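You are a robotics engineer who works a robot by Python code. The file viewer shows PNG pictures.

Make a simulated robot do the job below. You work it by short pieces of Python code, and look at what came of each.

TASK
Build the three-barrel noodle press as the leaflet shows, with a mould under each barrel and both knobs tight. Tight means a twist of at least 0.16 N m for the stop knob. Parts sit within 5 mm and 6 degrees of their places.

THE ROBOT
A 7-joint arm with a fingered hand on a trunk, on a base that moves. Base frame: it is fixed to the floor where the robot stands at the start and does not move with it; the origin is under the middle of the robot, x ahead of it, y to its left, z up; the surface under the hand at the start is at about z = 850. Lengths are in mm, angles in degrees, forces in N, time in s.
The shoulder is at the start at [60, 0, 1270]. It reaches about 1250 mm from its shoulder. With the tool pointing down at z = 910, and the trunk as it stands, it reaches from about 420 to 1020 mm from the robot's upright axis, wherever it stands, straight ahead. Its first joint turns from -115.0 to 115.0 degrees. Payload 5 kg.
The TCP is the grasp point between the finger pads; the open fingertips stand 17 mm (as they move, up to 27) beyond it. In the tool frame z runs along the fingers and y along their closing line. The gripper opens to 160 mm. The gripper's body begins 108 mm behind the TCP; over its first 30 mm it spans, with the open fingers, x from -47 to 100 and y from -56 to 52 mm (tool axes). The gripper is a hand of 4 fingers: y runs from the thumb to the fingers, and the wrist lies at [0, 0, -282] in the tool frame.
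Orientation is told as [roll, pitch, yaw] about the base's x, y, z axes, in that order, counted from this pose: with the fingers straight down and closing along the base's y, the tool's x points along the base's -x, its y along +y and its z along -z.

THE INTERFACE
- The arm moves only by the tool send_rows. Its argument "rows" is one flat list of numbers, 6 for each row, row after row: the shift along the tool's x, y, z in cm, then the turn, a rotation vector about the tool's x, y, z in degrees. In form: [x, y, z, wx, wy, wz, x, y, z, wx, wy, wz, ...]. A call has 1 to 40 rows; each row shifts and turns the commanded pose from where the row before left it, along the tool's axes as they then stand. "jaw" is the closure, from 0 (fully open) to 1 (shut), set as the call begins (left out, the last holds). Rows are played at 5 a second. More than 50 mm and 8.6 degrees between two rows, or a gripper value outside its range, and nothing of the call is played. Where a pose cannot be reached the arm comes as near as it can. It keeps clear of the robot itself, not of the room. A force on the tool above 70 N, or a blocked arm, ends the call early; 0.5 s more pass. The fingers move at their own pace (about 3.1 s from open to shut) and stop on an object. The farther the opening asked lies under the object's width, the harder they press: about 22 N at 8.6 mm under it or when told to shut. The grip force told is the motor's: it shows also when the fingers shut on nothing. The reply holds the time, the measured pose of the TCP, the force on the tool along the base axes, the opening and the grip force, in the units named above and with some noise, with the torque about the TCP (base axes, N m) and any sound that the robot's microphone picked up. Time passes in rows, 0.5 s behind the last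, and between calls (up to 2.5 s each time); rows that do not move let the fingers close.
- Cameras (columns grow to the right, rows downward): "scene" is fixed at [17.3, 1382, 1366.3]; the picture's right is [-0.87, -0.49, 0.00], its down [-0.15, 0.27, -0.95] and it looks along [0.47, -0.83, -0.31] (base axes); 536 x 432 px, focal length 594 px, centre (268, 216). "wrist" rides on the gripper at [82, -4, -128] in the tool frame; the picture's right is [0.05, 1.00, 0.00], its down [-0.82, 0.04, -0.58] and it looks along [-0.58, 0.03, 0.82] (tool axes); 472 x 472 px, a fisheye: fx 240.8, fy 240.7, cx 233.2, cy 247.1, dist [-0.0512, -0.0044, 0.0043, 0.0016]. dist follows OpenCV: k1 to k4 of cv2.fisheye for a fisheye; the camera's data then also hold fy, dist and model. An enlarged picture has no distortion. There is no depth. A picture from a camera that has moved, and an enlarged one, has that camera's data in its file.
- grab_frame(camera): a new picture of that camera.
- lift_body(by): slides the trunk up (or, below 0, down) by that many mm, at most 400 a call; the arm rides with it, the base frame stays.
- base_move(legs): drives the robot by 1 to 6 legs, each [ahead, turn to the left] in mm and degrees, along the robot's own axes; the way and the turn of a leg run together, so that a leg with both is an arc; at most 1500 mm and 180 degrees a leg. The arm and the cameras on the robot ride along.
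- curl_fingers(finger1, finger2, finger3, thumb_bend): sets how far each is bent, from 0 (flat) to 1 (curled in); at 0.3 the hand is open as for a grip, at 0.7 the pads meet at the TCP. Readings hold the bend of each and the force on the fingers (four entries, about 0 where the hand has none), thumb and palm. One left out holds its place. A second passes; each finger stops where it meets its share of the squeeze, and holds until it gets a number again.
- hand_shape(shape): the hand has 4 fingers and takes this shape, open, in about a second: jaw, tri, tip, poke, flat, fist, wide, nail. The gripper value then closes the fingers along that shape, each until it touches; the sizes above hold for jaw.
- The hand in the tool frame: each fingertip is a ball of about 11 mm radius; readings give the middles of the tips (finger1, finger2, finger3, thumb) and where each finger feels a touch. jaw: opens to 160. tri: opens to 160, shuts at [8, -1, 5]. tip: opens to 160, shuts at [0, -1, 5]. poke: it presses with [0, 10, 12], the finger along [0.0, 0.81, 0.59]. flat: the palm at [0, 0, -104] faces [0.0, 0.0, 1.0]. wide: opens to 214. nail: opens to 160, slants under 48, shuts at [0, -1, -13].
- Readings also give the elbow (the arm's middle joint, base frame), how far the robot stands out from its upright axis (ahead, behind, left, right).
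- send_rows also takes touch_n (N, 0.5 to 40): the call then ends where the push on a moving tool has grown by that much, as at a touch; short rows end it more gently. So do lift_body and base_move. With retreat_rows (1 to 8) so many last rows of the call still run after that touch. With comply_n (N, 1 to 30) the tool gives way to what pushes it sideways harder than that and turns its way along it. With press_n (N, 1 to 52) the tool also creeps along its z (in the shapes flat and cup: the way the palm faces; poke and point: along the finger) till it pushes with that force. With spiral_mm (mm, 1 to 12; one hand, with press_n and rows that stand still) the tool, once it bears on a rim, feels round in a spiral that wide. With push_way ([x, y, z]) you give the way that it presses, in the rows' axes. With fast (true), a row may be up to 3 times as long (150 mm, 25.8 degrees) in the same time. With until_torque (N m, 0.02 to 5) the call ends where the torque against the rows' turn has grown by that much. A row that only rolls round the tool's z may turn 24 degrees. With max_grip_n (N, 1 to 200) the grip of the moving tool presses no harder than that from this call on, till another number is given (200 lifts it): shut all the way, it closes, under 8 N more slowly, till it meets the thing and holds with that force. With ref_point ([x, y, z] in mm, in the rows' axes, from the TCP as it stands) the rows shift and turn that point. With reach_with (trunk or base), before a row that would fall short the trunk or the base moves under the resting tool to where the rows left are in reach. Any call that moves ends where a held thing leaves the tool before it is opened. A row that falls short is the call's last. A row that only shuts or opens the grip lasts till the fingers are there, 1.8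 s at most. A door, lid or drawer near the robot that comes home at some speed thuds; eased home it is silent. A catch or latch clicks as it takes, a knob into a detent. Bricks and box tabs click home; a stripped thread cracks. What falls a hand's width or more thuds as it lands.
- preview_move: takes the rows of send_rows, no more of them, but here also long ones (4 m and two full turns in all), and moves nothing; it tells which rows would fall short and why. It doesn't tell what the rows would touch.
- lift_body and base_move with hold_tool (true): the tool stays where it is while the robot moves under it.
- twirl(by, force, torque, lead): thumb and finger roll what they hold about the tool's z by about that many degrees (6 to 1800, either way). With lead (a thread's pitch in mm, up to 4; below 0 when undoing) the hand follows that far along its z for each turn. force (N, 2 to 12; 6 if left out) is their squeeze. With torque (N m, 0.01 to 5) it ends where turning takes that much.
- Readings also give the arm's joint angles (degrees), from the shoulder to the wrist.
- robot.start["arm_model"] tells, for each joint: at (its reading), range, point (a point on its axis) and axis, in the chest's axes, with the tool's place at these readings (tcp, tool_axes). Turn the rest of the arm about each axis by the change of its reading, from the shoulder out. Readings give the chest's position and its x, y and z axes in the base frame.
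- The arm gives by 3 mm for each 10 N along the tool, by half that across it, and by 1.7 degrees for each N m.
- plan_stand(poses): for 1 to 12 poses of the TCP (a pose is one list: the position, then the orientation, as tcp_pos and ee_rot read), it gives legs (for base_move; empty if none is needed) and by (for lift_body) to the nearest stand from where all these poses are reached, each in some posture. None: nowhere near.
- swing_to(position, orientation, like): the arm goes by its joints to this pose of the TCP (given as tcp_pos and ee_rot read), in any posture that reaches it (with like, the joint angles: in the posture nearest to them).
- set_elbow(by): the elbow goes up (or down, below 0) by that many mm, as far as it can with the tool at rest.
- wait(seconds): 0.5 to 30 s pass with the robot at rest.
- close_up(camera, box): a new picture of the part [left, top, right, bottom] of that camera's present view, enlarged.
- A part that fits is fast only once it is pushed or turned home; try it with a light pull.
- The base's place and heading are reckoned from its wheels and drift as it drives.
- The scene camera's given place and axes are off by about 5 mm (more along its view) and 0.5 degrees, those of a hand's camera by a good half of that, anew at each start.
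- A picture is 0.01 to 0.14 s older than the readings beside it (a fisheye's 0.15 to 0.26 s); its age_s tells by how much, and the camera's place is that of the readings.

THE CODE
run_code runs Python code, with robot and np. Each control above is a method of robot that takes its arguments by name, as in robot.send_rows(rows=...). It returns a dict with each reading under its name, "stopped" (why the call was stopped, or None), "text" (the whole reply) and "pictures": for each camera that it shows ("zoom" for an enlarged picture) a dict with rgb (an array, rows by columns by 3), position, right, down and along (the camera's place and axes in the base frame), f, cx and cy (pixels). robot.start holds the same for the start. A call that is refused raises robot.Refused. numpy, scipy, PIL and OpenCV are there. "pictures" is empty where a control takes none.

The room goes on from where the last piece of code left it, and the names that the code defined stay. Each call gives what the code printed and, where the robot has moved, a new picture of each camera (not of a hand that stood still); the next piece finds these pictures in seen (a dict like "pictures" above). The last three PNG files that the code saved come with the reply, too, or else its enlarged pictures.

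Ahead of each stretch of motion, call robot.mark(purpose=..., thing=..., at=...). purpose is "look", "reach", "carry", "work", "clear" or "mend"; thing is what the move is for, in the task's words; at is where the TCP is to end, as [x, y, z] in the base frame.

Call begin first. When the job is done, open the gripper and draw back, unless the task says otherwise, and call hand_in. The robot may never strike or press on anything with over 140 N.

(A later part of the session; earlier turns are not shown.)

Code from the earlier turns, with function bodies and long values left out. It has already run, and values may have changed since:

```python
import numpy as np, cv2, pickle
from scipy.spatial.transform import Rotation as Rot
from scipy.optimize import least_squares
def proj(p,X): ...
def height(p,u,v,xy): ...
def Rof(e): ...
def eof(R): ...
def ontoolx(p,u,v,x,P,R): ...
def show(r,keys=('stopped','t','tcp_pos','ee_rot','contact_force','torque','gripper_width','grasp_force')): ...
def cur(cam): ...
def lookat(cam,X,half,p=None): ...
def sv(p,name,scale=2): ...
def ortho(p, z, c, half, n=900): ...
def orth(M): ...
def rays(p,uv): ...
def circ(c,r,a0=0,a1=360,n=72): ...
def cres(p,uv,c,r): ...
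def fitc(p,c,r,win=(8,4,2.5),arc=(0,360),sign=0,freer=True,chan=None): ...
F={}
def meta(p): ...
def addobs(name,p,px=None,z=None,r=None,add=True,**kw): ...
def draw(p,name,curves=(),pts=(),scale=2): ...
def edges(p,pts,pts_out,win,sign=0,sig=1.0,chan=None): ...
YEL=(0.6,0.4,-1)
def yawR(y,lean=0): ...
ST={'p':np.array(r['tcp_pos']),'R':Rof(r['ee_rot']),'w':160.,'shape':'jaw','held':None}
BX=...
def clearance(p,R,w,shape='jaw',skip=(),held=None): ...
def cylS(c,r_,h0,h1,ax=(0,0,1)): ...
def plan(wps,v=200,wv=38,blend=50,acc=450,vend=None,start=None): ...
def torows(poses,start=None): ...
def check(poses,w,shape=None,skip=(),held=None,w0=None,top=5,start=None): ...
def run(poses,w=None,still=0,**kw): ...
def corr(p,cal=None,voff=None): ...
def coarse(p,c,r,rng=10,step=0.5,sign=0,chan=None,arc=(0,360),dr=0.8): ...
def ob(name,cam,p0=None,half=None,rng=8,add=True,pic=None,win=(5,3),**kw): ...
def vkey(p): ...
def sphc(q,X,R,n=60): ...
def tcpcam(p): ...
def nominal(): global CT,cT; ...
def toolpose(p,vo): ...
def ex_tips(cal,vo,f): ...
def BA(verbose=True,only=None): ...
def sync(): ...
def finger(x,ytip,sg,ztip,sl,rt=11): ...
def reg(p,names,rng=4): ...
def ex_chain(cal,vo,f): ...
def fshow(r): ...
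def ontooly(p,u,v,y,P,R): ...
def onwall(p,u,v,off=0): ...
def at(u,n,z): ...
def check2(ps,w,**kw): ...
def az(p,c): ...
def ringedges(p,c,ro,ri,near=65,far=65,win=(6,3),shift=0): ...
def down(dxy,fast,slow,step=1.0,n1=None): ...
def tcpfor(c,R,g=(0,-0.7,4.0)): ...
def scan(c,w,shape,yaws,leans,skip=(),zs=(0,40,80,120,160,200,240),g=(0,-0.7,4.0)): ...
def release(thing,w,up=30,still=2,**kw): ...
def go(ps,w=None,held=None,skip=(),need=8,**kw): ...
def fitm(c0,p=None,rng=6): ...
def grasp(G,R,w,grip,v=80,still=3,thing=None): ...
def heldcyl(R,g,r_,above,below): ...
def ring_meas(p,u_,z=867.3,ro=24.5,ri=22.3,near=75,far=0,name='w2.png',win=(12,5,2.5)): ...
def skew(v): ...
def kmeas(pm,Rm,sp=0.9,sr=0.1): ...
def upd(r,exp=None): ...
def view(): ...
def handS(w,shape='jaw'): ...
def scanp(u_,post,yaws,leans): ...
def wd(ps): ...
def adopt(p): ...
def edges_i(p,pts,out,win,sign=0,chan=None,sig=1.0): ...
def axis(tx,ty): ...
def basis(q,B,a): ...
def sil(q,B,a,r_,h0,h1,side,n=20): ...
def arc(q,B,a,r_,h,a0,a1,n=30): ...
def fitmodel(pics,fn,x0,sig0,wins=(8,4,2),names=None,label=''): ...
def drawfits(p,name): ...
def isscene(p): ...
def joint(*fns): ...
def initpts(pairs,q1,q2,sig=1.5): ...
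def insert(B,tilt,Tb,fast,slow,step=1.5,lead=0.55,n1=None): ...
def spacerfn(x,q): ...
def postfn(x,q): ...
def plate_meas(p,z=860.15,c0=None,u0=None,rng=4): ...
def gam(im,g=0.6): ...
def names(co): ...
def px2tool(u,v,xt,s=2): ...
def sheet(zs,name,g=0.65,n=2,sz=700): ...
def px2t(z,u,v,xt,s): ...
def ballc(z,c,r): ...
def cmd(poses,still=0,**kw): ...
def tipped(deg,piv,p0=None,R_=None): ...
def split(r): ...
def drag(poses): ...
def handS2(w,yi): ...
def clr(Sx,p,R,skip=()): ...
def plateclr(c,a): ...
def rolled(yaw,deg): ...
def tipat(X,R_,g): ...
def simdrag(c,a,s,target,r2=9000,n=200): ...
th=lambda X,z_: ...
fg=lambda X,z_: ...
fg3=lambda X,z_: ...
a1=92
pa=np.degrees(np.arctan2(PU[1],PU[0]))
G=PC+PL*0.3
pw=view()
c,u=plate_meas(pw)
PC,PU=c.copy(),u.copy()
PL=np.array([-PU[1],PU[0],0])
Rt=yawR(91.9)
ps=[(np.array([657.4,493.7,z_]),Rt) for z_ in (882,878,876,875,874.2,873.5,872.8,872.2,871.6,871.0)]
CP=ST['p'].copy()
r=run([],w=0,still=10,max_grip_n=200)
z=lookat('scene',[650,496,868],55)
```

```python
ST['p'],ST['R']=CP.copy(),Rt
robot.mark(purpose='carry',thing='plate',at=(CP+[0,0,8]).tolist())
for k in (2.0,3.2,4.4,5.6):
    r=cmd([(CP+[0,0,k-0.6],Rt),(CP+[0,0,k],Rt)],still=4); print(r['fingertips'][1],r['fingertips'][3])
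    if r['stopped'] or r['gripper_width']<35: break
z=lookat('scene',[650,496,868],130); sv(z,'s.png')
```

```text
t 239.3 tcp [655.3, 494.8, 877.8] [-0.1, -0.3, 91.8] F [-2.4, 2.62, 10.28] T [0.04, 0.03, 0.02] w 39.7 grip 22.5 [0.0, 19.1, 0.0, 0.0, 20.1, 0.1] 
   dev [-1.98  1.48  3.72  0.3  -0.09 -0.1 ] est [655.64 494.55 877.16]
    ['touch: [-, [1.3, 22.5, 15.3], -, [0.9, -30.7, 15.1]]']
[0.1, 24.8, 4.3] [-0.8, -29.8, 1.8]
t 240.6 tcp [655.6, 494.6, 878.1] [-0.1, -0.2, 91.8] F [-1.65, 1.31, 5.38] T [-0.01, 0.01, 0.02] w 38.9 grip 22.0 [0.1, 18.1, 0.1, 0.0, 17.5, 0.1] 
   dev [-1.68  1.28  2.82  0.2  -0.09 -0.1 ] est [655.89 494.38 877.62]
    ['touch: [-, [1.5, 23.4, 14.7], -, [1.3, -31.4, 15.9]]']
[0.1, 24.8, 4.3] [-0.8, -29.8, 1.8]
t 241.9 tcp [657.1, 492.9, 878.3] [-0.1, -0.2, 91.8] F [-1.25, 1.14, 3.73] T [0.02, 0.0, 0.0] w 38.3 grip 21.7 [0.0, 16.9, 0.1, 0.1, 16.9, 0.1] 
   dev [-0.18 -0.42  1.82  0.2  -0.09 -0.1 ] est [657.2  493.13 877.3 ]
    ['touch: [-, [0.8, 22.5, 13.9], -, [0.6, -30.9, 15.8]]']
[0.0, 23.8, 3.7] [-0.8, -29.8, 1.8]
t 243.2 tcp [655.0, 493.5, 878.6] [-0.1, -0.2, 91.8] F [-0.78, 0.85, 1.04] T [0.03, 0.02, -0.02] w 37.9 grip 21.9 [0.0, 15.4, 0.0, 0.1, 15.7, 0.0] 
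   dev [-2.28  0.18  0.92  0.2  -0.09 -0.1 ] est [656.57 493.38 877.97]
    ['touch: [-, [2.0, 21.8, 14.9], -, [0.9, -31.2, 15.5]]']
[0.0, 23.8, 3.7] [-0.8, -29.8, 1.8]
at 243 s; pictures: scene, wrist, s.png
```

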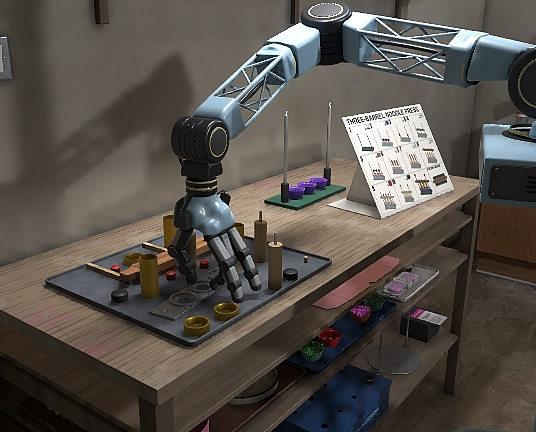

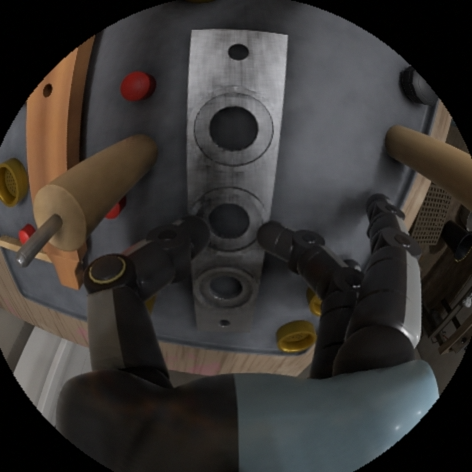

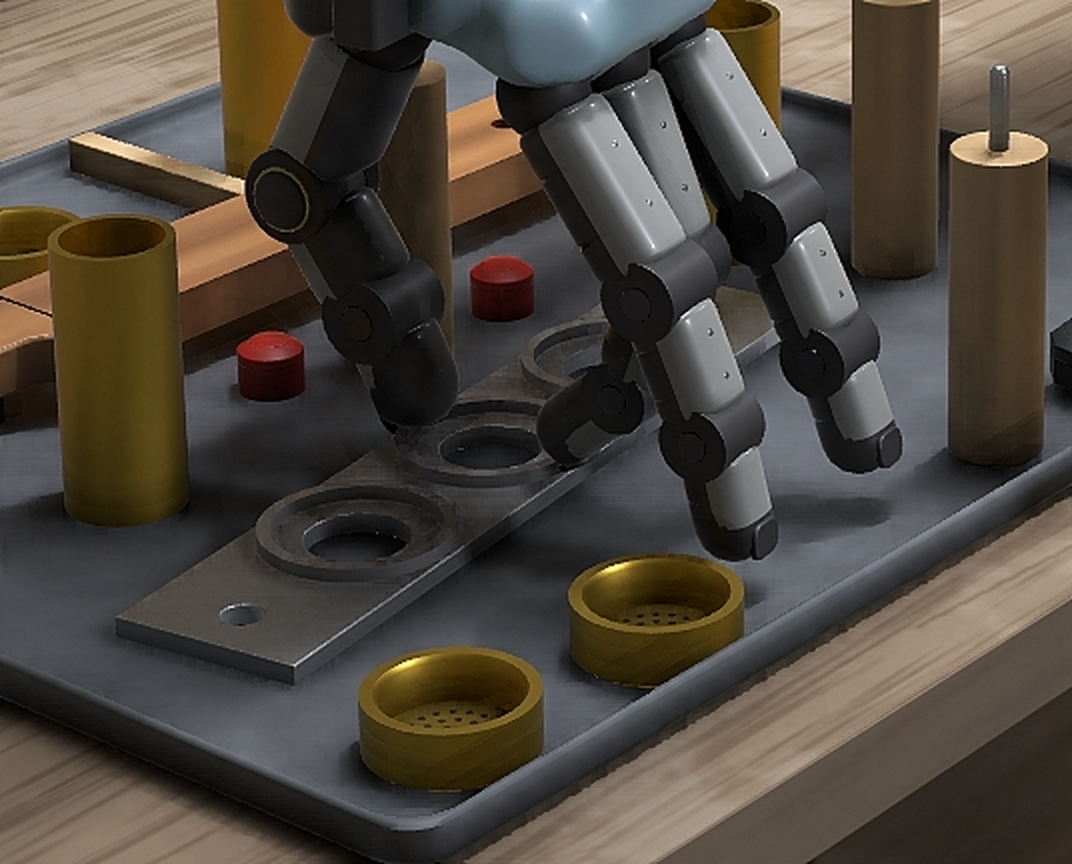

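```python
for k in (6.6,7.6,8.8,10.3):
    r=cmd([(CP+[0,0,k-0.5],Rt),(CP+[0,0,k],Rt)],still=4); print(r['fingertips'][1],r['fingertips'][3])
    if r['stopped'] or r['gripper_width']<34: break
z=lookat('scene',[650,496,868],130); sv(z,'s.png')
z=lookat('scene',[655,496,868],45); sv(z,'t.png')
```

```text
t 244.5 tcp [655.1, 493.5, 878.6] [0.0, 0.0, 91.8] F [-0.63, 0.44, 0.94] T [0.05, 0.01, 0.01] w 37.9 grip 22.3 [0.1, 15.3, 0.0, 0.0, 15.9, 0.1] 
   dev [-2.18  0.18 -0.08  0.    0.   -0.1 ] est [656.76 493.37 878.66]
    ['touch: [-, [1.8, 22.1, 15.2], -, [0.9, -32.1, 15.8]]']
[0.0, 23.8, 3.7] [-0.8, -29.8, 1.8]
t 245.8 tcp [657.1, 492.2, 878.2] [0.0, 0.0, 91.8] F [0.2, -0.47, -1.85] T [0.03, 0.03, 0.0] w 37.6 grip 21.8 [0.0, 13.7, 0.0, 0.1, 15.0, 0.0] 
   dev [-0.18 -1.12 -1.48  0.    0.   -0.1 ] est [657.24 493.11 879.39]
    ['touch: [-, [2.4, 21.9, 15.5], -, [2.6, -32.0, 15.5]]']
[0.0, 23.8, 3.7] [0.4, -28.9, 3.2]
t 247.1 tcp [657.5, 493.4, 880.6] [0.0, 0.0, 91.8] F [-0.03, 0.02, -2.37] T [0.02, -0.03, 0.02] w 37.6 grip 21.6 [0.0, 13.4, 0.0, 0.0, 14.6, 0.0] 
   dev [ 0.22  0.08 -0.28  0.    0.   -0.1 ] est [657.32 493.34 880.83]
    ['touch: [-, [2.1, 22.0, 16.4], -, [2.2, -32.5, 17.2]]']
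[0.0, 23.8, 3.7] [0.4, -28.9, 3.2]
t 248.4 tcp [656.6, 494.0, 881.2] [0.0, 0.0, 91.8] F [-0.13, -0.29, -2.08] T [0.02, 0.02, 0.03] w 37.6 grip 21.7 [0.0, 13.3, 0.0, 0.0, 14.4, 0.0] 
   dev [-0.68  0.68 -1.18  0.    0.   -0.1 ] est [657.18 493.42 882.21]
    ['touch: [-, [2.0, 22.3, 15.6], -, [1.2, -32.0, 16.5]]']
[0.0, 23.8, 3.7] [0.4, -28.9, 3.2]
at 248 s; pictures: scene, wrist, s.png, t.png
```

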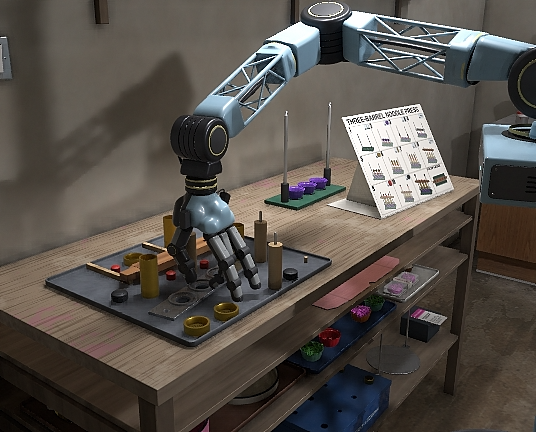

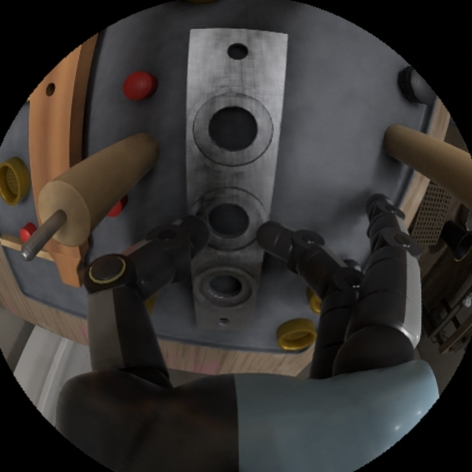

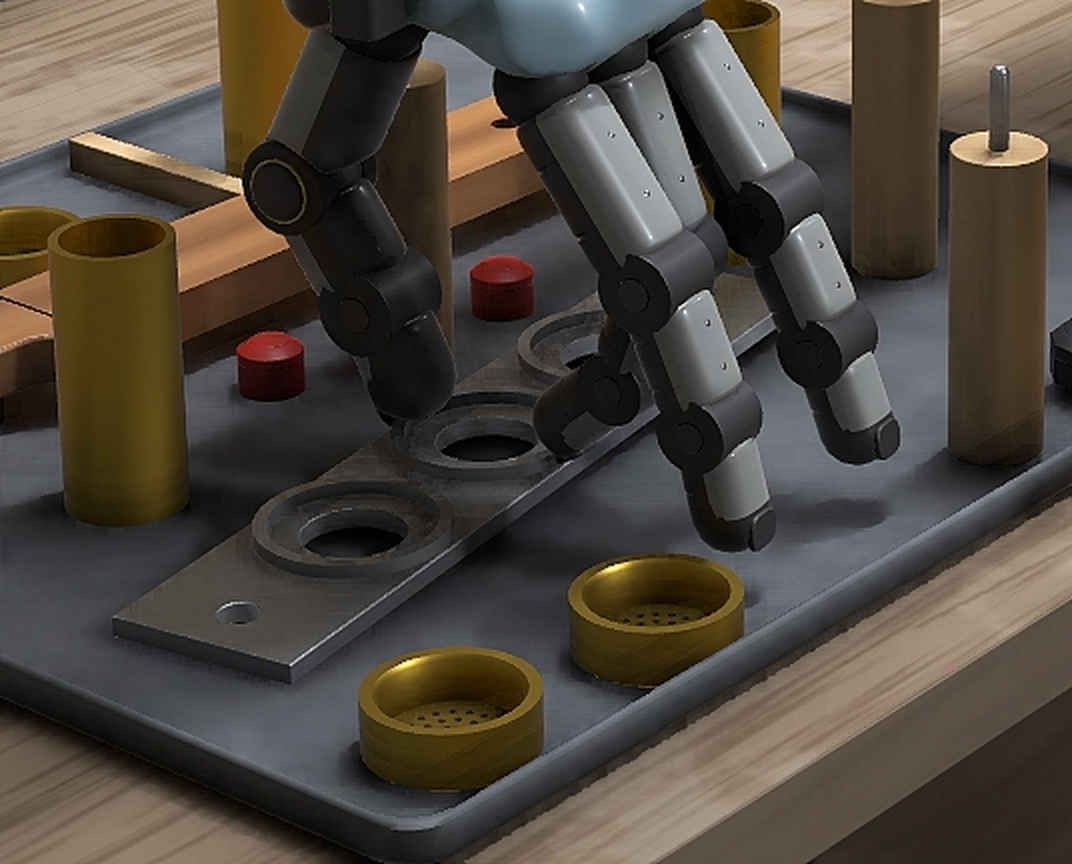

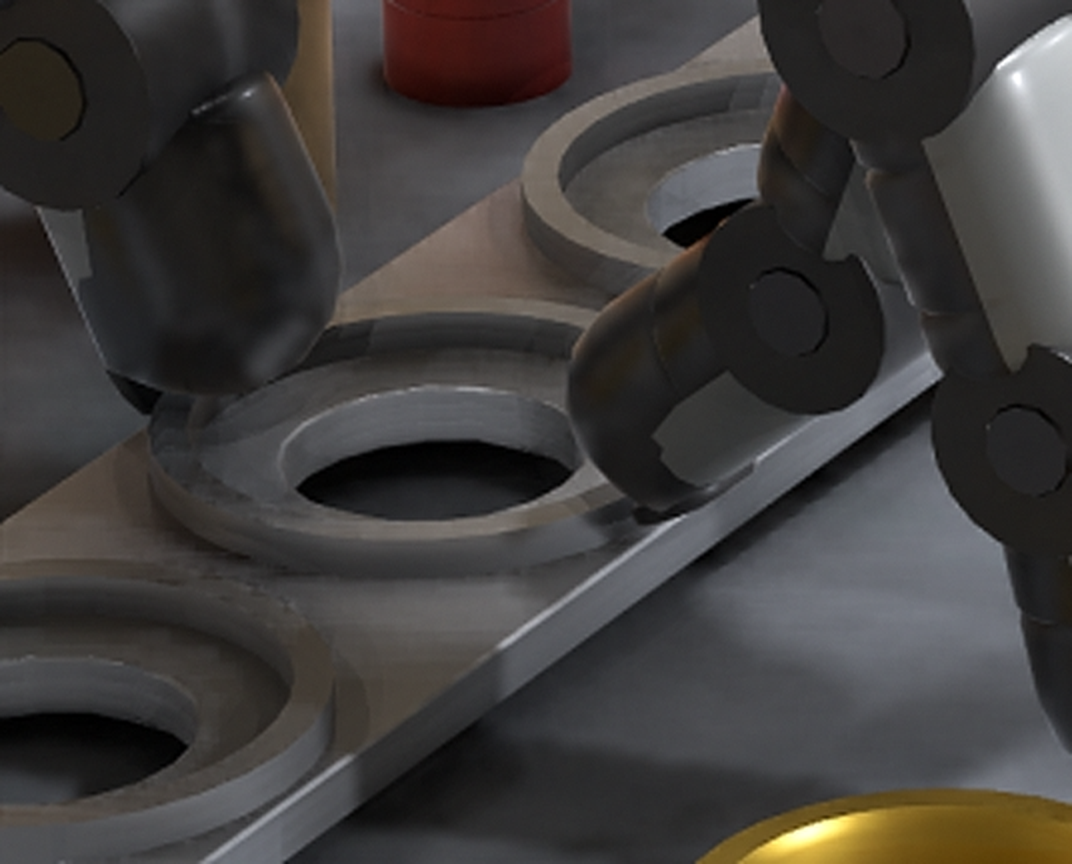

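```python
r=cmd([(CP+[0,0,k],Rt) for k in (11,12.3,13.8,15.3,16.3)],still=5); print(r['fingertips'][1],r['fingertips'][3])
def plate3d(pw,c0,u0,rng=6,tilt0=0):
    """plate pose from the two post holes (wrist) with their known spacing; returns holes in base frame"""
    q=corr(pw); rays_=[]; 
    for s_ in(-118,118):
        X=np.array(c0)+np.array(u0)*s_; zz=lookat('wrist',X,16,pw); c_0=coarse(zz,X,6,rng,sign=1); c_0,rr,uv,sd=fitc(zz,c_0,6,win=(6,3),sign=1); rays_.append(c_0); print('hole',c_0,2*rr,len(uv))
    X=np.array(c0,float); zz=lookat('wrist',X,26,pw); c_0=coarse(zz,X,15,rng,sign=1); c_0,rr,uv,sd=fitc(zz,c_0,15,win=(6,3),sign=1); rays_.append(c_0); print('mid',c_0,2*rr,len(uv))
    o=q['position']; D=[(x-o)/np.linalg.norm(x-o) for x in rays_]
    def fn(x):
        e=np.array([np.cos(x[3])*np.cos(x[4]),np.sin(x[3])*np.cos(x[4]),np.sin(x[4])])
        return np.concatenate([np.cross(x[:3]+e*s_-o,d_) for s_,d_ in zip((-118,118,0),D)])
    s=least_squares(fn,[*c0,np.arctan2(u0[1],u0[0]),np.arcsin(u0[2])]); x=s.x
    print('centre',x[:3],'dir %.2f tilt %.2f'%tuple(np.degrees(x[3:])),'res',np.abs(s.fun).max())
    return x[:3],np.array([np.cos(x[3])*np.cos(x[4]),np.sin(x[3])*np.cos(x[4]),np.sin(x[4])])
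pw=view(); c,u=plate3d(pw,np.array([659.5,492,868.5]),PU*np.cos(.04)+[0,0,-.04],rng=7)
print('in tool',ST['R'].T@(c-ST['p']))
z=lookat('scene',[650,496,868],130); sv(z,'s.png')
```

```text
t 250.5 tcp [657.5, 492.9, 888.4] [0.0, 0.0, 91.8] F [0.23, -0.33, -2.52] T [0.01, 0.02, 0.0] w 37.6 grip 22.3 [0.0, 13.2, 0.1, 0.1, 14.4, 0.0] 
   dev [ 0.22 -0.42  0.02  0.    0.   -0.1 ] est [657.4  493.1  888.39]
    ['touch: [-, [2.2, 22.0, 15.8], -, [1.9, -31.6, 17.5]]']
[0.0, 23.8, 3.7] [0.4, -28.9, 3.2]
hole [665.88 373.99 873.22] 12.325918973649241 72
hole [658.77 604.92 863.78] 12.175726346883662 21
mid [662.04 491.71 868.5 ] 29.565810919478235 38
centre [662.17 492.19 867.66] dir 91.77 tilt -3.77 res 0.12641840090200596
in tool [ 1.51 -5.41 20.24]
at 251 s; pictures: scene, wrist, s.png
```

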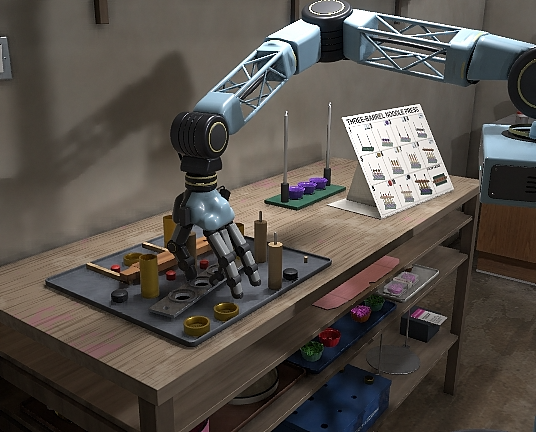

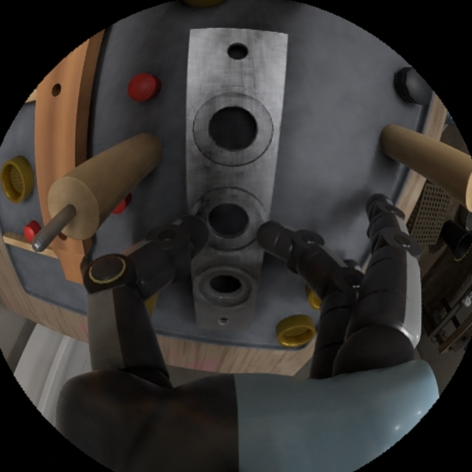

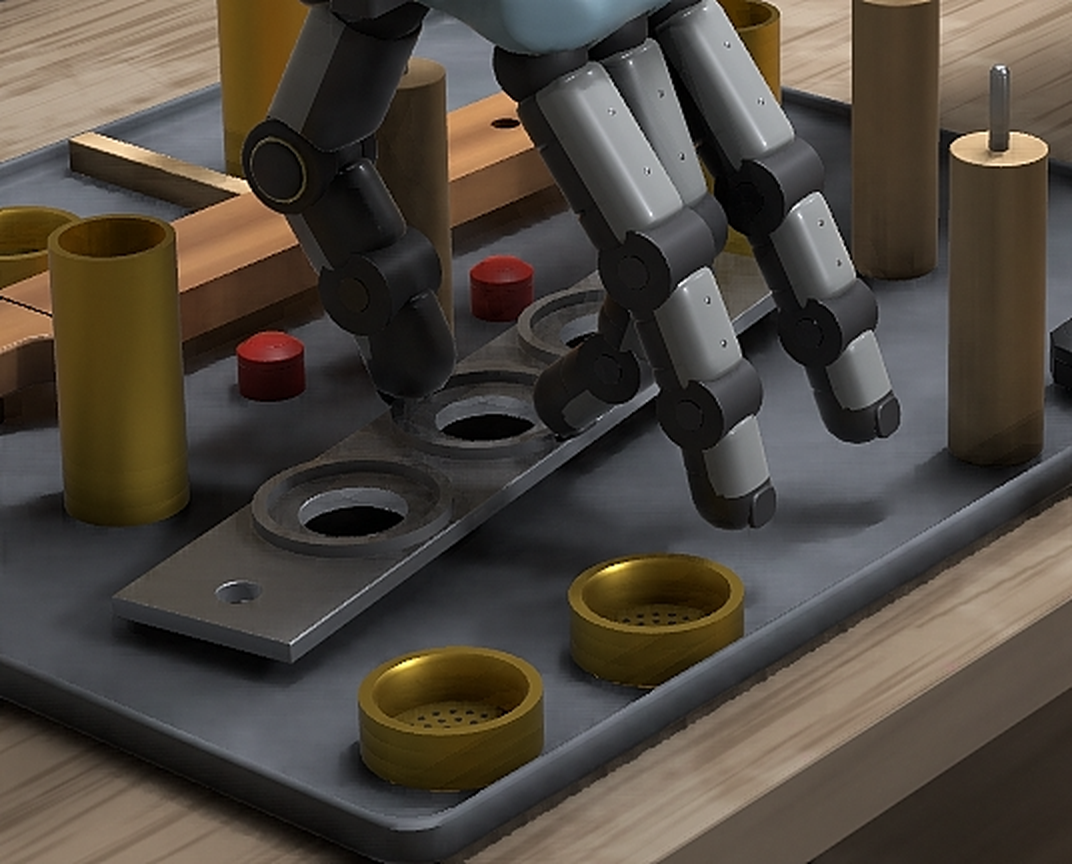

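```python
def plateS(g,tilt=0):
    return np.array([[g[0]+x,g[1]+y,g[2]+z+x*np.sin(np.radians(tilt)),1] for x in np.linspace(-132,132,34) for y in(-28,-14,0,14,28) for z in(1,5)])
gP=np.array([1.5,-5.0,19.6]); HP=plateS(gP,-1.2)
D1=F['d1'][:2]; D2=F['d2'][:2]; print(F['d1'],F['d2'])
Cd=np.r_[(D1+D2)/2,0]; Rd=yawR(82.6)
Gd=tipat([Cd[0],Cd[1],871+6+8],Rd,gP); print(Gd)
ST['p'],ST['R']=CP+[0,0,16.3],Rt
ps=plan([(np.array([655,496,Gd[2]+2]),Rt,10),(np.array([610,555,Gd[2]+2]),yawR(87),40),(Gd,Rd)],v=70,acc=120)
check(ps,38,skip=('plate','floor'),held=HP)
robot.mark(purpose='carry',thing='plate',at=(Gd-[0,0,8]).tolist())
r=go(ps,held=HP,skip=('plate',),need=2.5,still=3)
z=lookat('scene',[570,597,875],130); sv(z,'s.png')
```

```text
[559.65 562.33 870.35  22.94] [575.14 632.44 870.35  22.94]
[562.63 599.52 904.6 ]
14 rows; clearance [('d2', (6.8, 13)), ('d1', (8.3, 13)), ('rimL', (17.4, 13)), ('rimF', (17.5, 13)), ('pC', (19.1, 0))]
14 rows; clearance [('d2', (6.8, 13)), ('d1', (8.3, 13)), ('rimL', (17.4, 13)), ('rimF', (17.5, 13)), ('pC', (19.1, 0))]
t 254.0 tcp [562.7, 598.2, 904.9] [0.0, 0.0, 82.6] F [0.39, 0.03, -2.41] T [0.05, 0.0, 0.03] w 37.6 grip 22.0 [0.1, 12.6, 0.0, 0.0, 13.4, 0.0] 
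   dev [ 0.07 -1.32  0.3   0.    0.    0.  ] est [562.66 598.87 904.75]
    ['touch: [-, [2.2, 22.2, 16.6], -, [2.1, -33.0, 17.0]]']
at 254 s; pictures: scene, wrist, s.png
```

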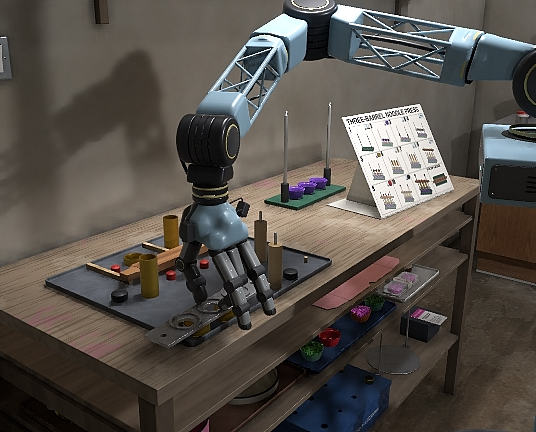

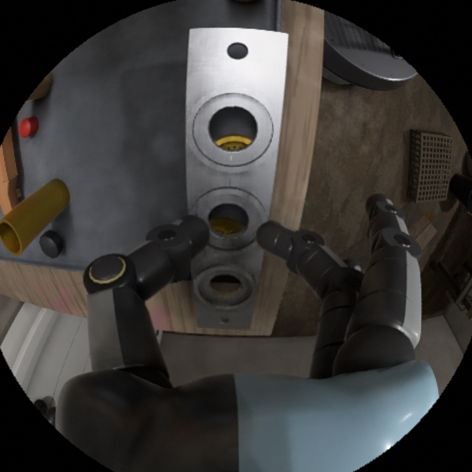

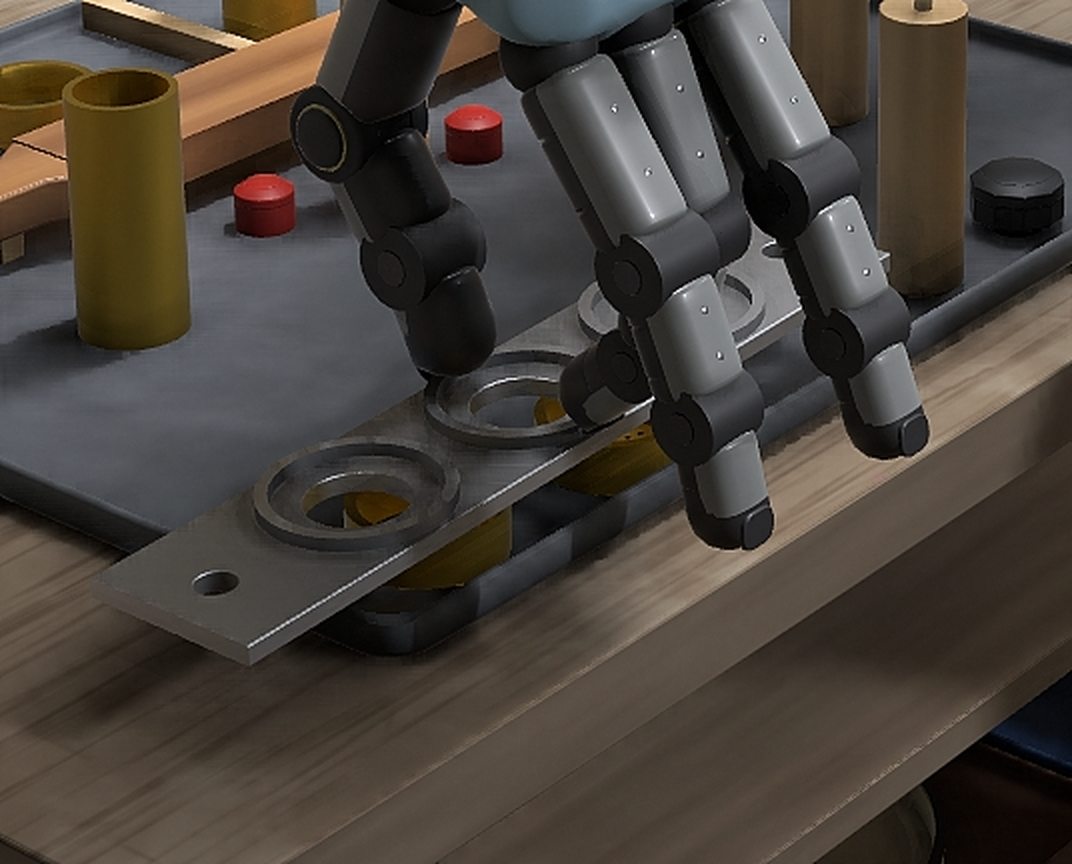

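```python
r=run(down([0,0],4,7,step=1.0,n1=2),touch_n=2.0)
robot.mark(purpose='reach',thing='plate',at=[567.4,597.4,879.5])
r=upd(robot.hand_shape(shape='jaw'),(ST['p'],ST['R'])); print(r['fingertips'])
pw=view(); ud=np.array([np.cos(np.radians(82.6)),np.sin(np.radians(82.6)),0])
c,u=plate3d(pw,np.array([567.4,597.4,876.5]),ud,rng=6)
c2,u2=plate_meas(pw,z=876.5,c0=c,u0=ud); print(c2,np.degrees(np.arctan2(u2[1],u2[0])))
z=lookat('scene',[570,597,875],130); sv(z,'s.png')
```

```text
t 256.6 tcp [562.2, 599.6, 895.0] [-0.1, 0.0, 82.6] F [-0.4, -1.0, -1.7] T [0.03, -0.02, 0.05] w 37.6 grip 21.9 [0.0, 12.7, 0.0, 0.1, 13.7, 0.0] STOP: stopped in row 9: the force on the tool changed by as much as was asked; the commanded pos
   dev [-0.46  0.73  1.25 -0.01 -0.1  -0.  ] est [562.48 599.16 894.99]
    ['touch: [-, [2.2, 21.8, 15.3], -, [1.8, -32.9, 17.7]]']
t 257.4 tcp [562.0, 600.2, 894.9] [-0.1, 0.0, 82.6] F [-0.5, -0.2, 1.4] T [-0.02, -0.01, -0.01] w 159.0 grip 0.2 [0.0, 0.0, 0.0, 0.0, 0.0, 0.1] 
   dev [-0.48  1.04 -0.09 -0.01 -0.08 -0.  ] est [562.46 599.21 894.98]
[[30.0, 91.2, 4.7], [0.4, 82.5, 8.6], [-30.1, 90.7, 5.5], [0.1, -87.1, 5.9]]
hole [551.37 477.28 876.5 ] 12.63553881057008 3
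hole [576.29 708.44 876.5 ] 11.765518751002942 10
mid [574.01 597.06 876.5 ] 29.27231206095856 15
centre [567.39 596.19 879.82] dir 83.88 tilt -3.49 res 5.4093334561029796
hole [550.59 477.6  876.5 ] 12.080674367780057 3
hole [581.25 710.02 876.5 ] 10.486892948607046 7
len 234.43786884966838
[565.92 593.81 876.5 ] 82.48389797370079
at 257 s; pictures: scene, wrist, s.png
```

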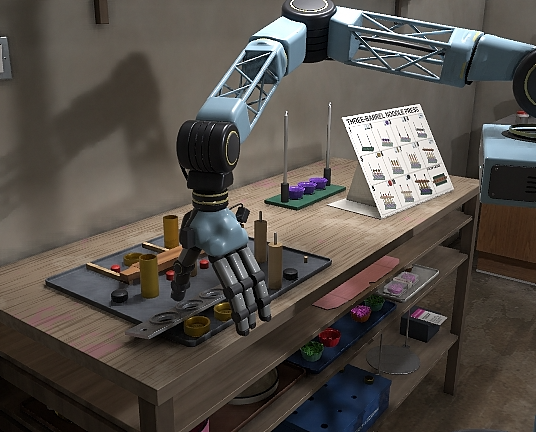

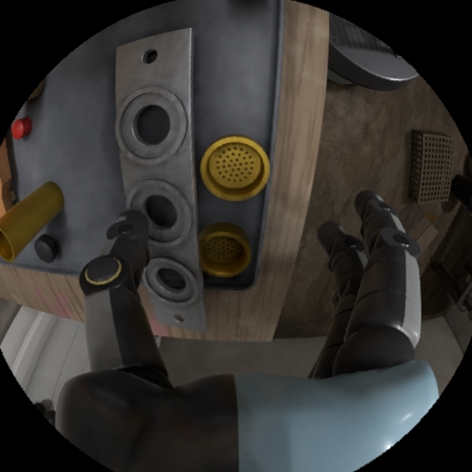

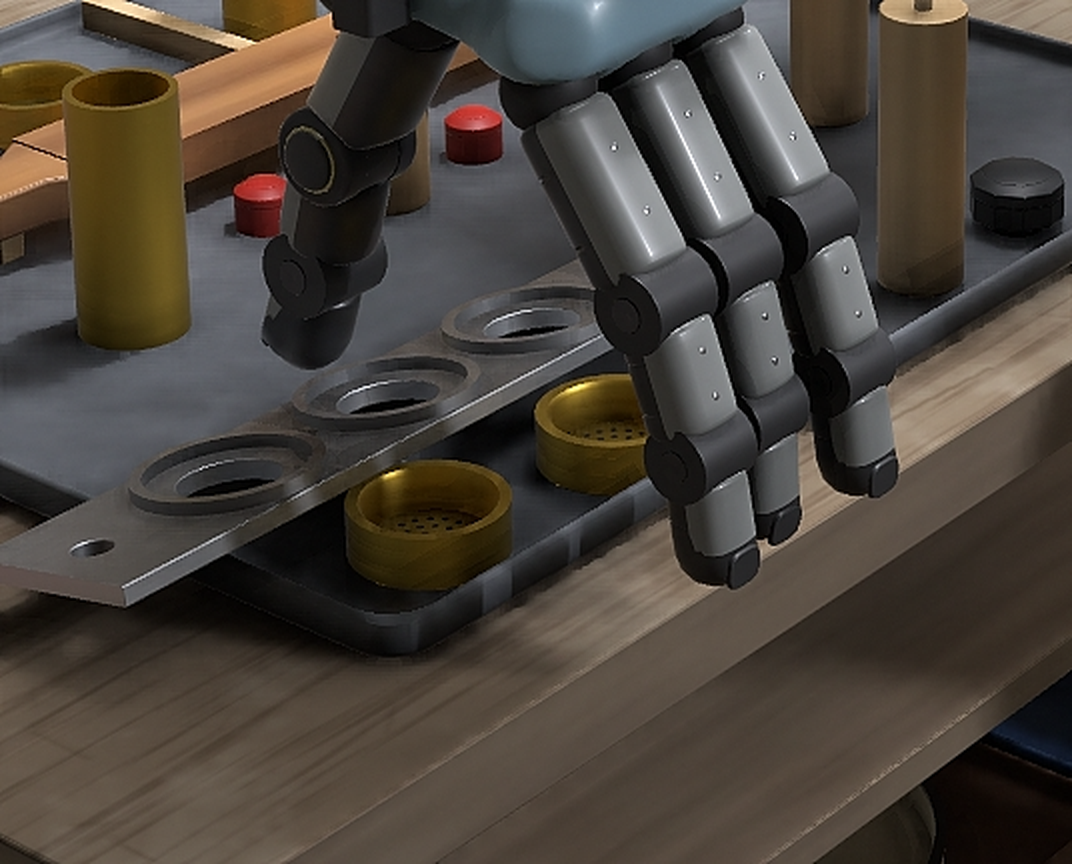

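```python
r=upd(robot.wait(seconds=0.5),(ST['p'],ST['R'])); print(r['fingertips'])
pw=view(); sv(pw,'w.png')
z=lookat('scene',[615,597,868],140); sv(z,'s.png')
z=lookat('scene',[615,660,864],55); sv(z,'t.png')
```

```text
t 258.0 tcp [562.2, 600.3, 894.6] [-0.1, 0.0, 82.6] F [0.04, -0.06, 0.21] T [-0.02, 0.0, -0.03] w 159.3 grip 0.0 [0.0, 0.0, 0.0, 0.0, 0.1, 0.1] 
   dev [ 0.17  0.43 -0.12  0.01 -0.09 -0.01] est [562.04 599.88 894.72]
[[30.0, 91.2, 4.7], [0.2, 90.2, 6.8], [-30.1, 90.7, 5.5], [0.0, -92.9, 4.8]]
at 258 s; pictures: scene, wrist, w.png, s.png, t.png
```

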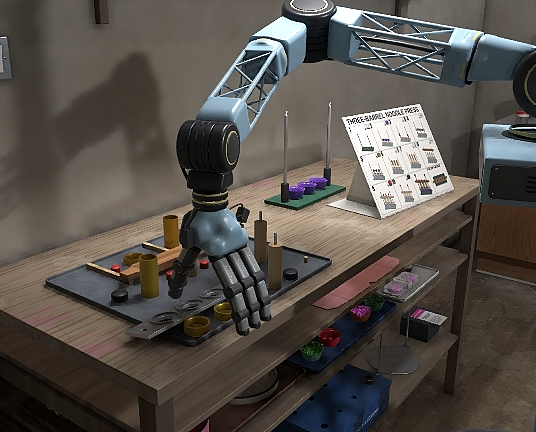

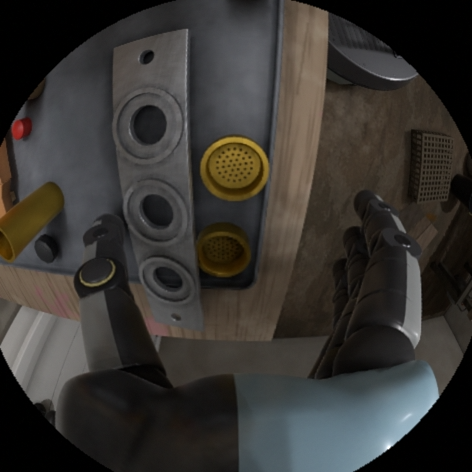

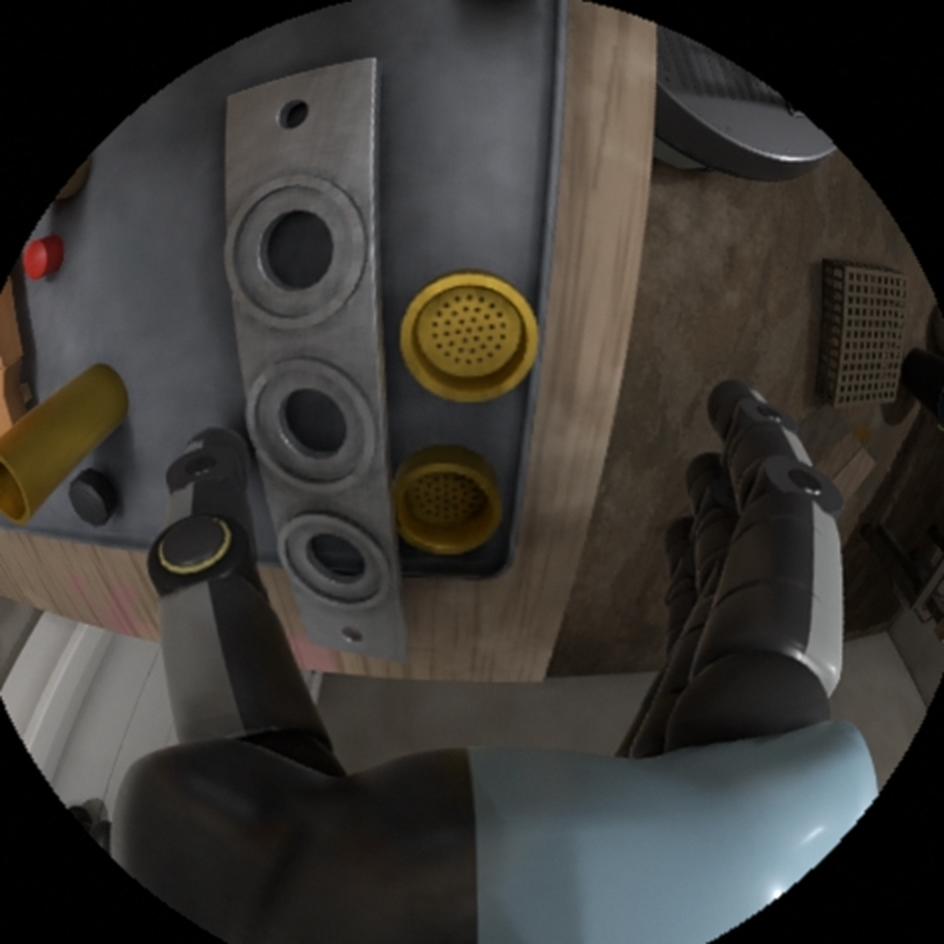

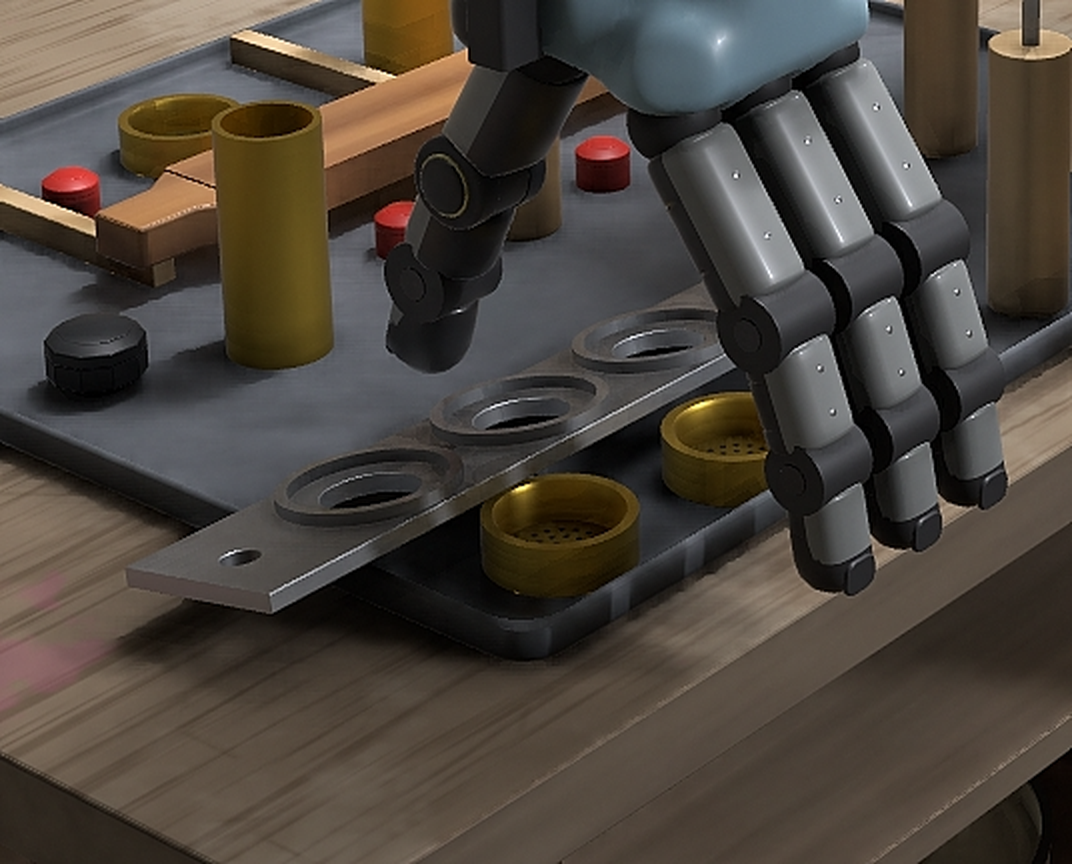

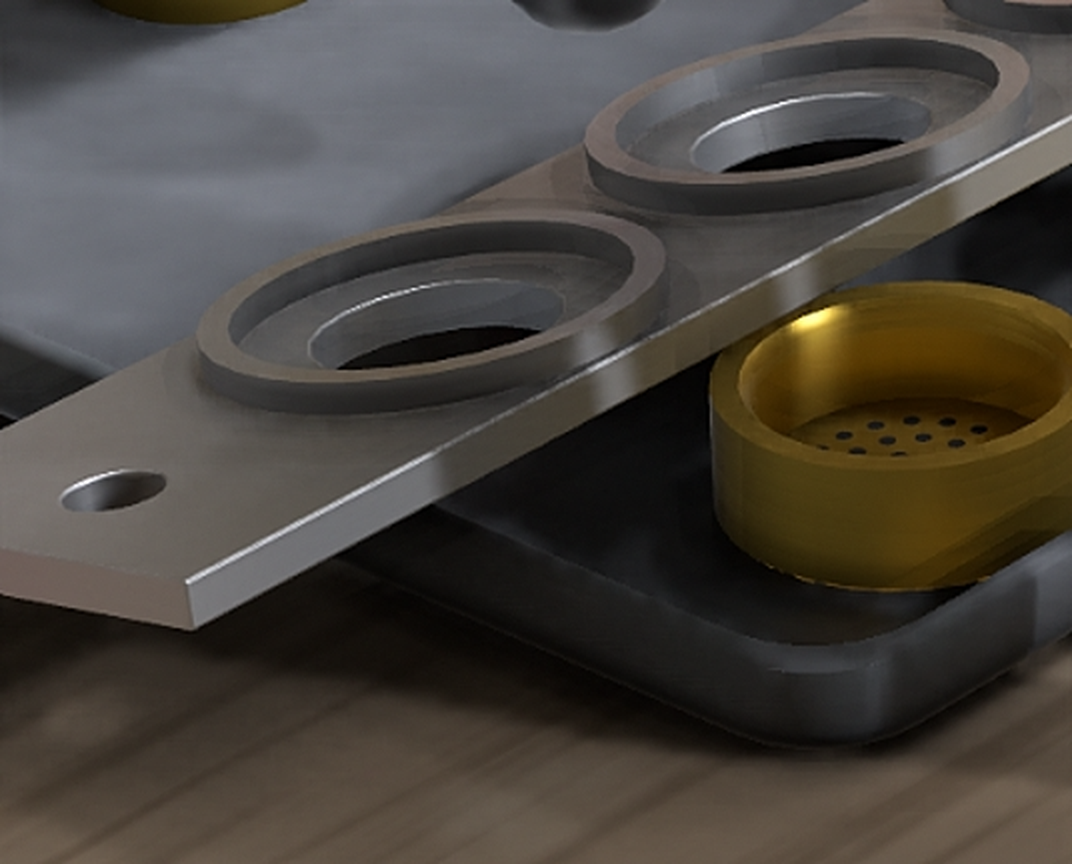

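```python
def plateR(x):
    a,t,ro=np.radians(x[3:6])
    return Rot.from_euler('ZYX',[a,-t,ro]).as_matrix()   # columns: along, lateral(left), normal
def platecirc(x,s,r_,h=0,n=60,a0=0,a1=360):
    t=np.radians(np.linspace(a0,a1,n,endpoint=False)); Rm=plateR(x)
    return x[:3]+np.c_[s+r_*np.cos(t),r_*np.sin(t),np.full(n,h)]@Rm.T
# rough start from picked points (hole centres, wrist picture x2; scene zoom)
qw=corr(pw); zs_=lookat('scene',[615,597,868],140); qz=corr(zs_)
pts_w={(-118,0):(293,114),(-66,0):(295,250),(0,0):(313,421),(66,0):(335,553),(118,0):(352,635),(-133,29):(376,59),(-133,-29):(228,96),(133,29):(405,661)}
pts_s={(118,0):(240,557),(66,0):(372,487),(0,0):(521,412),(133,29):(273,597),(133,-29):(128,571)}
def fn(x):
    Rm=plateR(x); o=[]
    for q,pts in((qw,pts_w),(qz,pts_s)):
        for (s,l),uv in pts.items(): o.append((proj(q,x[:3]+Rm@[s,l,0])-np.array(uv)/2+.25)/(1 if q is qw else 2))
    return np.concatenate(o)
s=least_squares(fn,[615,597,869,90,2,12]); XP=s.x; print(XP,np.round(s.fun,1))
Rm=plateR(XP)
for su in(-133,0,66,133): print(su,[np.round(XP[:3]+Rm@[su,l,-6],1).tolist() for l in(-29,29)])
cv=[platecirc(XP,s_,r_,h_) for s_,r_,h_ in[(-118,6,0),(118,6,0),(0,15,0),(66,15,0),(-66,15,0),(0,27.2,4),(66,27.2,4),(-66,27.2,4)]]
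draw(zs_,'s.png',cv,[]); zw=lookat('wrist',XP[:3],60,pw); draw(zw,'w.png',cv,[])
for n in('d1','d2'): ob(n,'wrist',pw,add=False,chan=YEL)
```

```text
[621.28 586.35 869.01  84.64   2.07  10.44] [ 0.3 -1.3 -0.3 -0.9 -1.   0.7 -0.3  2.3 -0.4 -1.1  0.1 -0.2 -0.1  0.7  0.9 -0.1 -0.1  0.9 -0.4  1.8  0.3  1.4  0.  -0.9  0.3 -0.7]
-133 [[636.2, 451.9, 853.1], [579.4, 456.8, 863.6]]
0 [[648.6, 584.2, 857.9], [591.8, 589.1, 868.4]]
66 [[654.8, 649.9, 860.3], [598.0, 654.8, 870.8]]
133 [[661.1, 716.5, 862.7], [604.2, 721.5, 873.2]]
d1       [559.59 561.13 870.35] d=45.70 n=72 sd=0.16 off [-0.06 -1.2 ]
d2       [574.8  631.34 870.35] d=45.75 n=62 sd=0.23 off [-0.34 -1.1 ]
at 258 s; pictures: s.png, w.png
```

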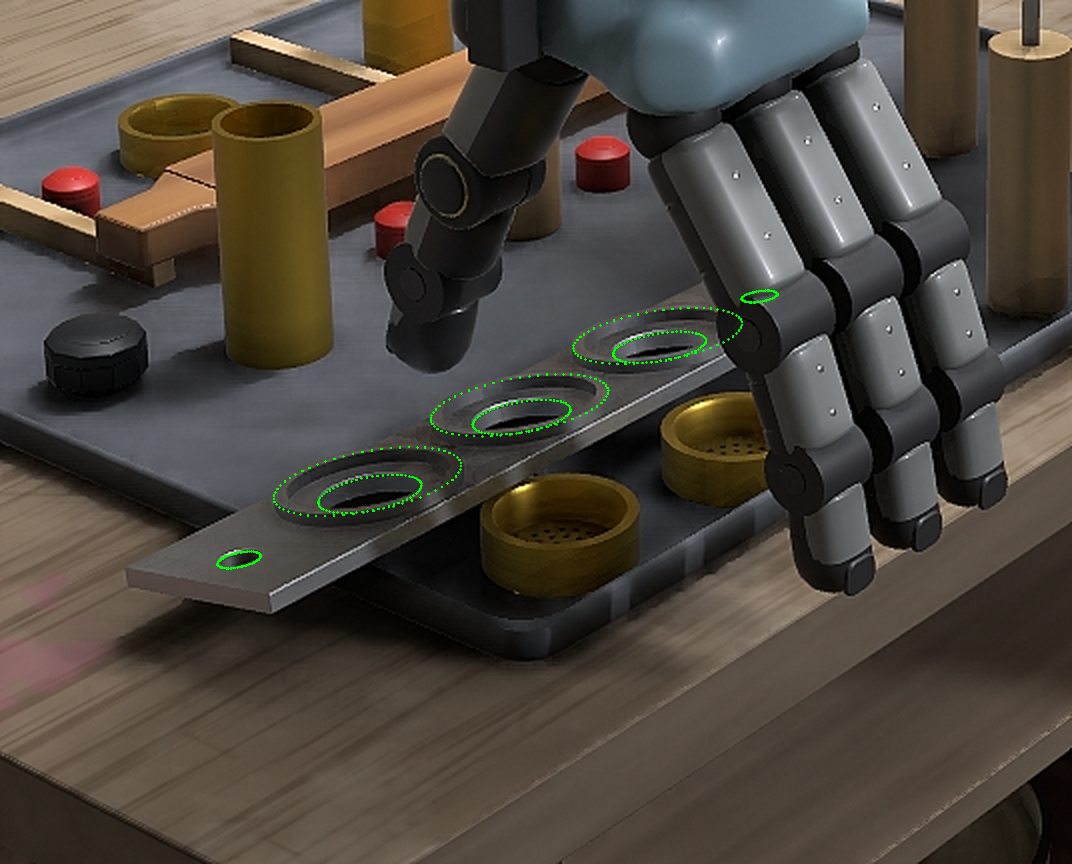

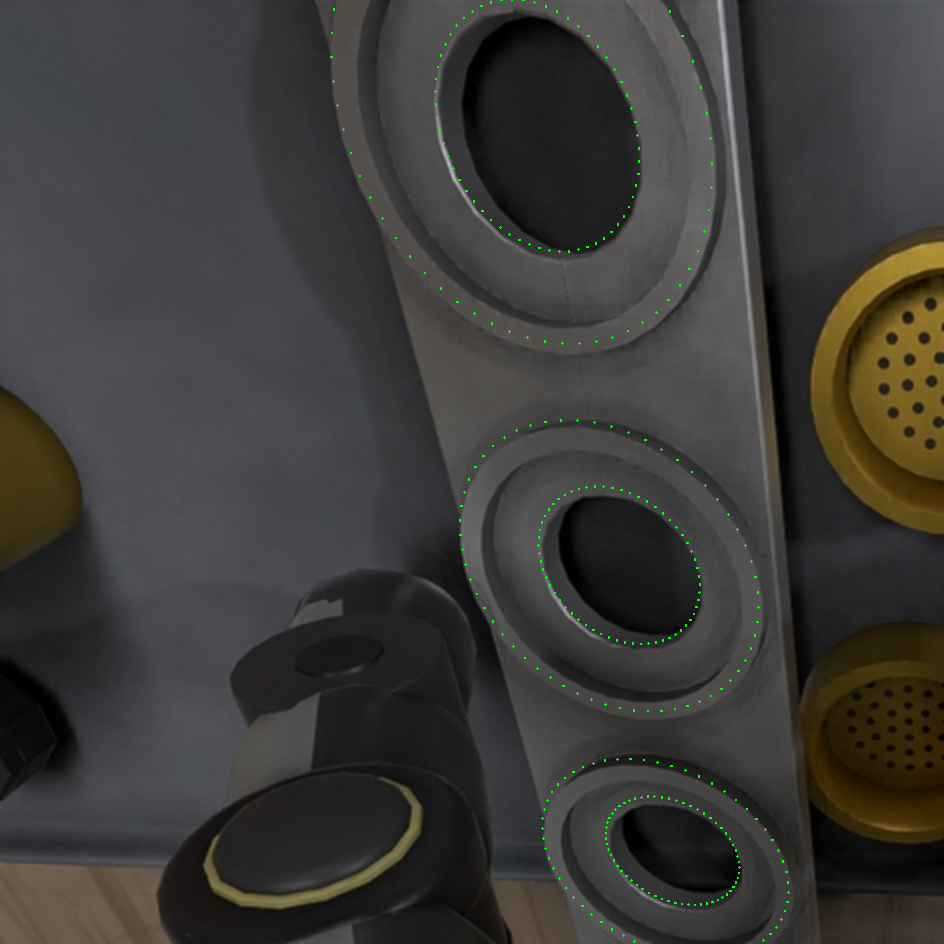

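```python
def handon(XP,rho,u_=2.5,l_=3.0,hthumb=14.3):
    R_=plateR([0,0,0,XP[3],XP[4],rho])@yawR(0)
    a=np.radians(XP[3]); e=np.array([np.cos(a),np.sin(a),0]); l=np.array([-e[1],e[0],0])
    G=XP[:3]+e*u_+l*l_; G[2]=854.3+hthumb-(R_@[0,-42,4])[2]
    return G,R_
G,Rg=handon(XP,2.0); print(G,eof(Rg),G+Rg@[0,44,6],G+Rg@[0,-46.5,4])
BX['plate']=((XP[:3]-plateR(XP)[:,0]*133)[:2],(XP[:3]+plateR(XP)[:,0]*133)[:2],29,854,878)
robot.mark(purpose='mend',thing='plate',at=G.tolist())
r=upd(robot.hand_shape(shape='tip'),(ST['p'],ST['R']))
H=G+[0,0,22]
ps=plan([(np.array([ST['p'][0]+8,ST['p'][1],906]),ST['R'],8),(H+[0,0,11],Rg,8),(H,Rg)],v=55,acc=150)
r=go(ps,w=68,still=5,need=5); print(r['fingertips'])
check(plan([(G,Rg)]),68,skip=('plate','floor'))
pw=view(); sv(pw,'w.png')
```

```text
[618.53 589.12 874.06] [ 2.   -2.07 84.64] [574.56 593.41 869.6 ] [664.68 584.99 868.44]
t 258.9 tcp [562.1, 600.3, 894.7] [0.0, 0.0, 82.6] F [-1.0, 0.0, 0.6] T [0.05, 0.01, 0.02] w 159.4 grip 0.0 [0.1, 0.0, 0.0, 0.1, 0.1, 0.0] 
   dev [ 0.25  0.    0.17  0.04 -0.01 -0.01] est [561.86 600.3  894.54]
9 rows; clearance [('plate', (1.4, 0)), ('d1', (12.4, 8)), ('d2', (15.2, 8)), ('bL', (18.7, 8)), ('rimF', (31.0, 5))]
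Traceback (most recent call last):
  File "code127", line 12, in <module>
    r=go(ps,w=68,still=5,need=5); print(r['fingertips'])
  File "code39", line 11, in go
    assert m>=need,'too close'
           ^^^^^^^
AssertionError: too close
at 259 s; pictures: scene, wrist
```

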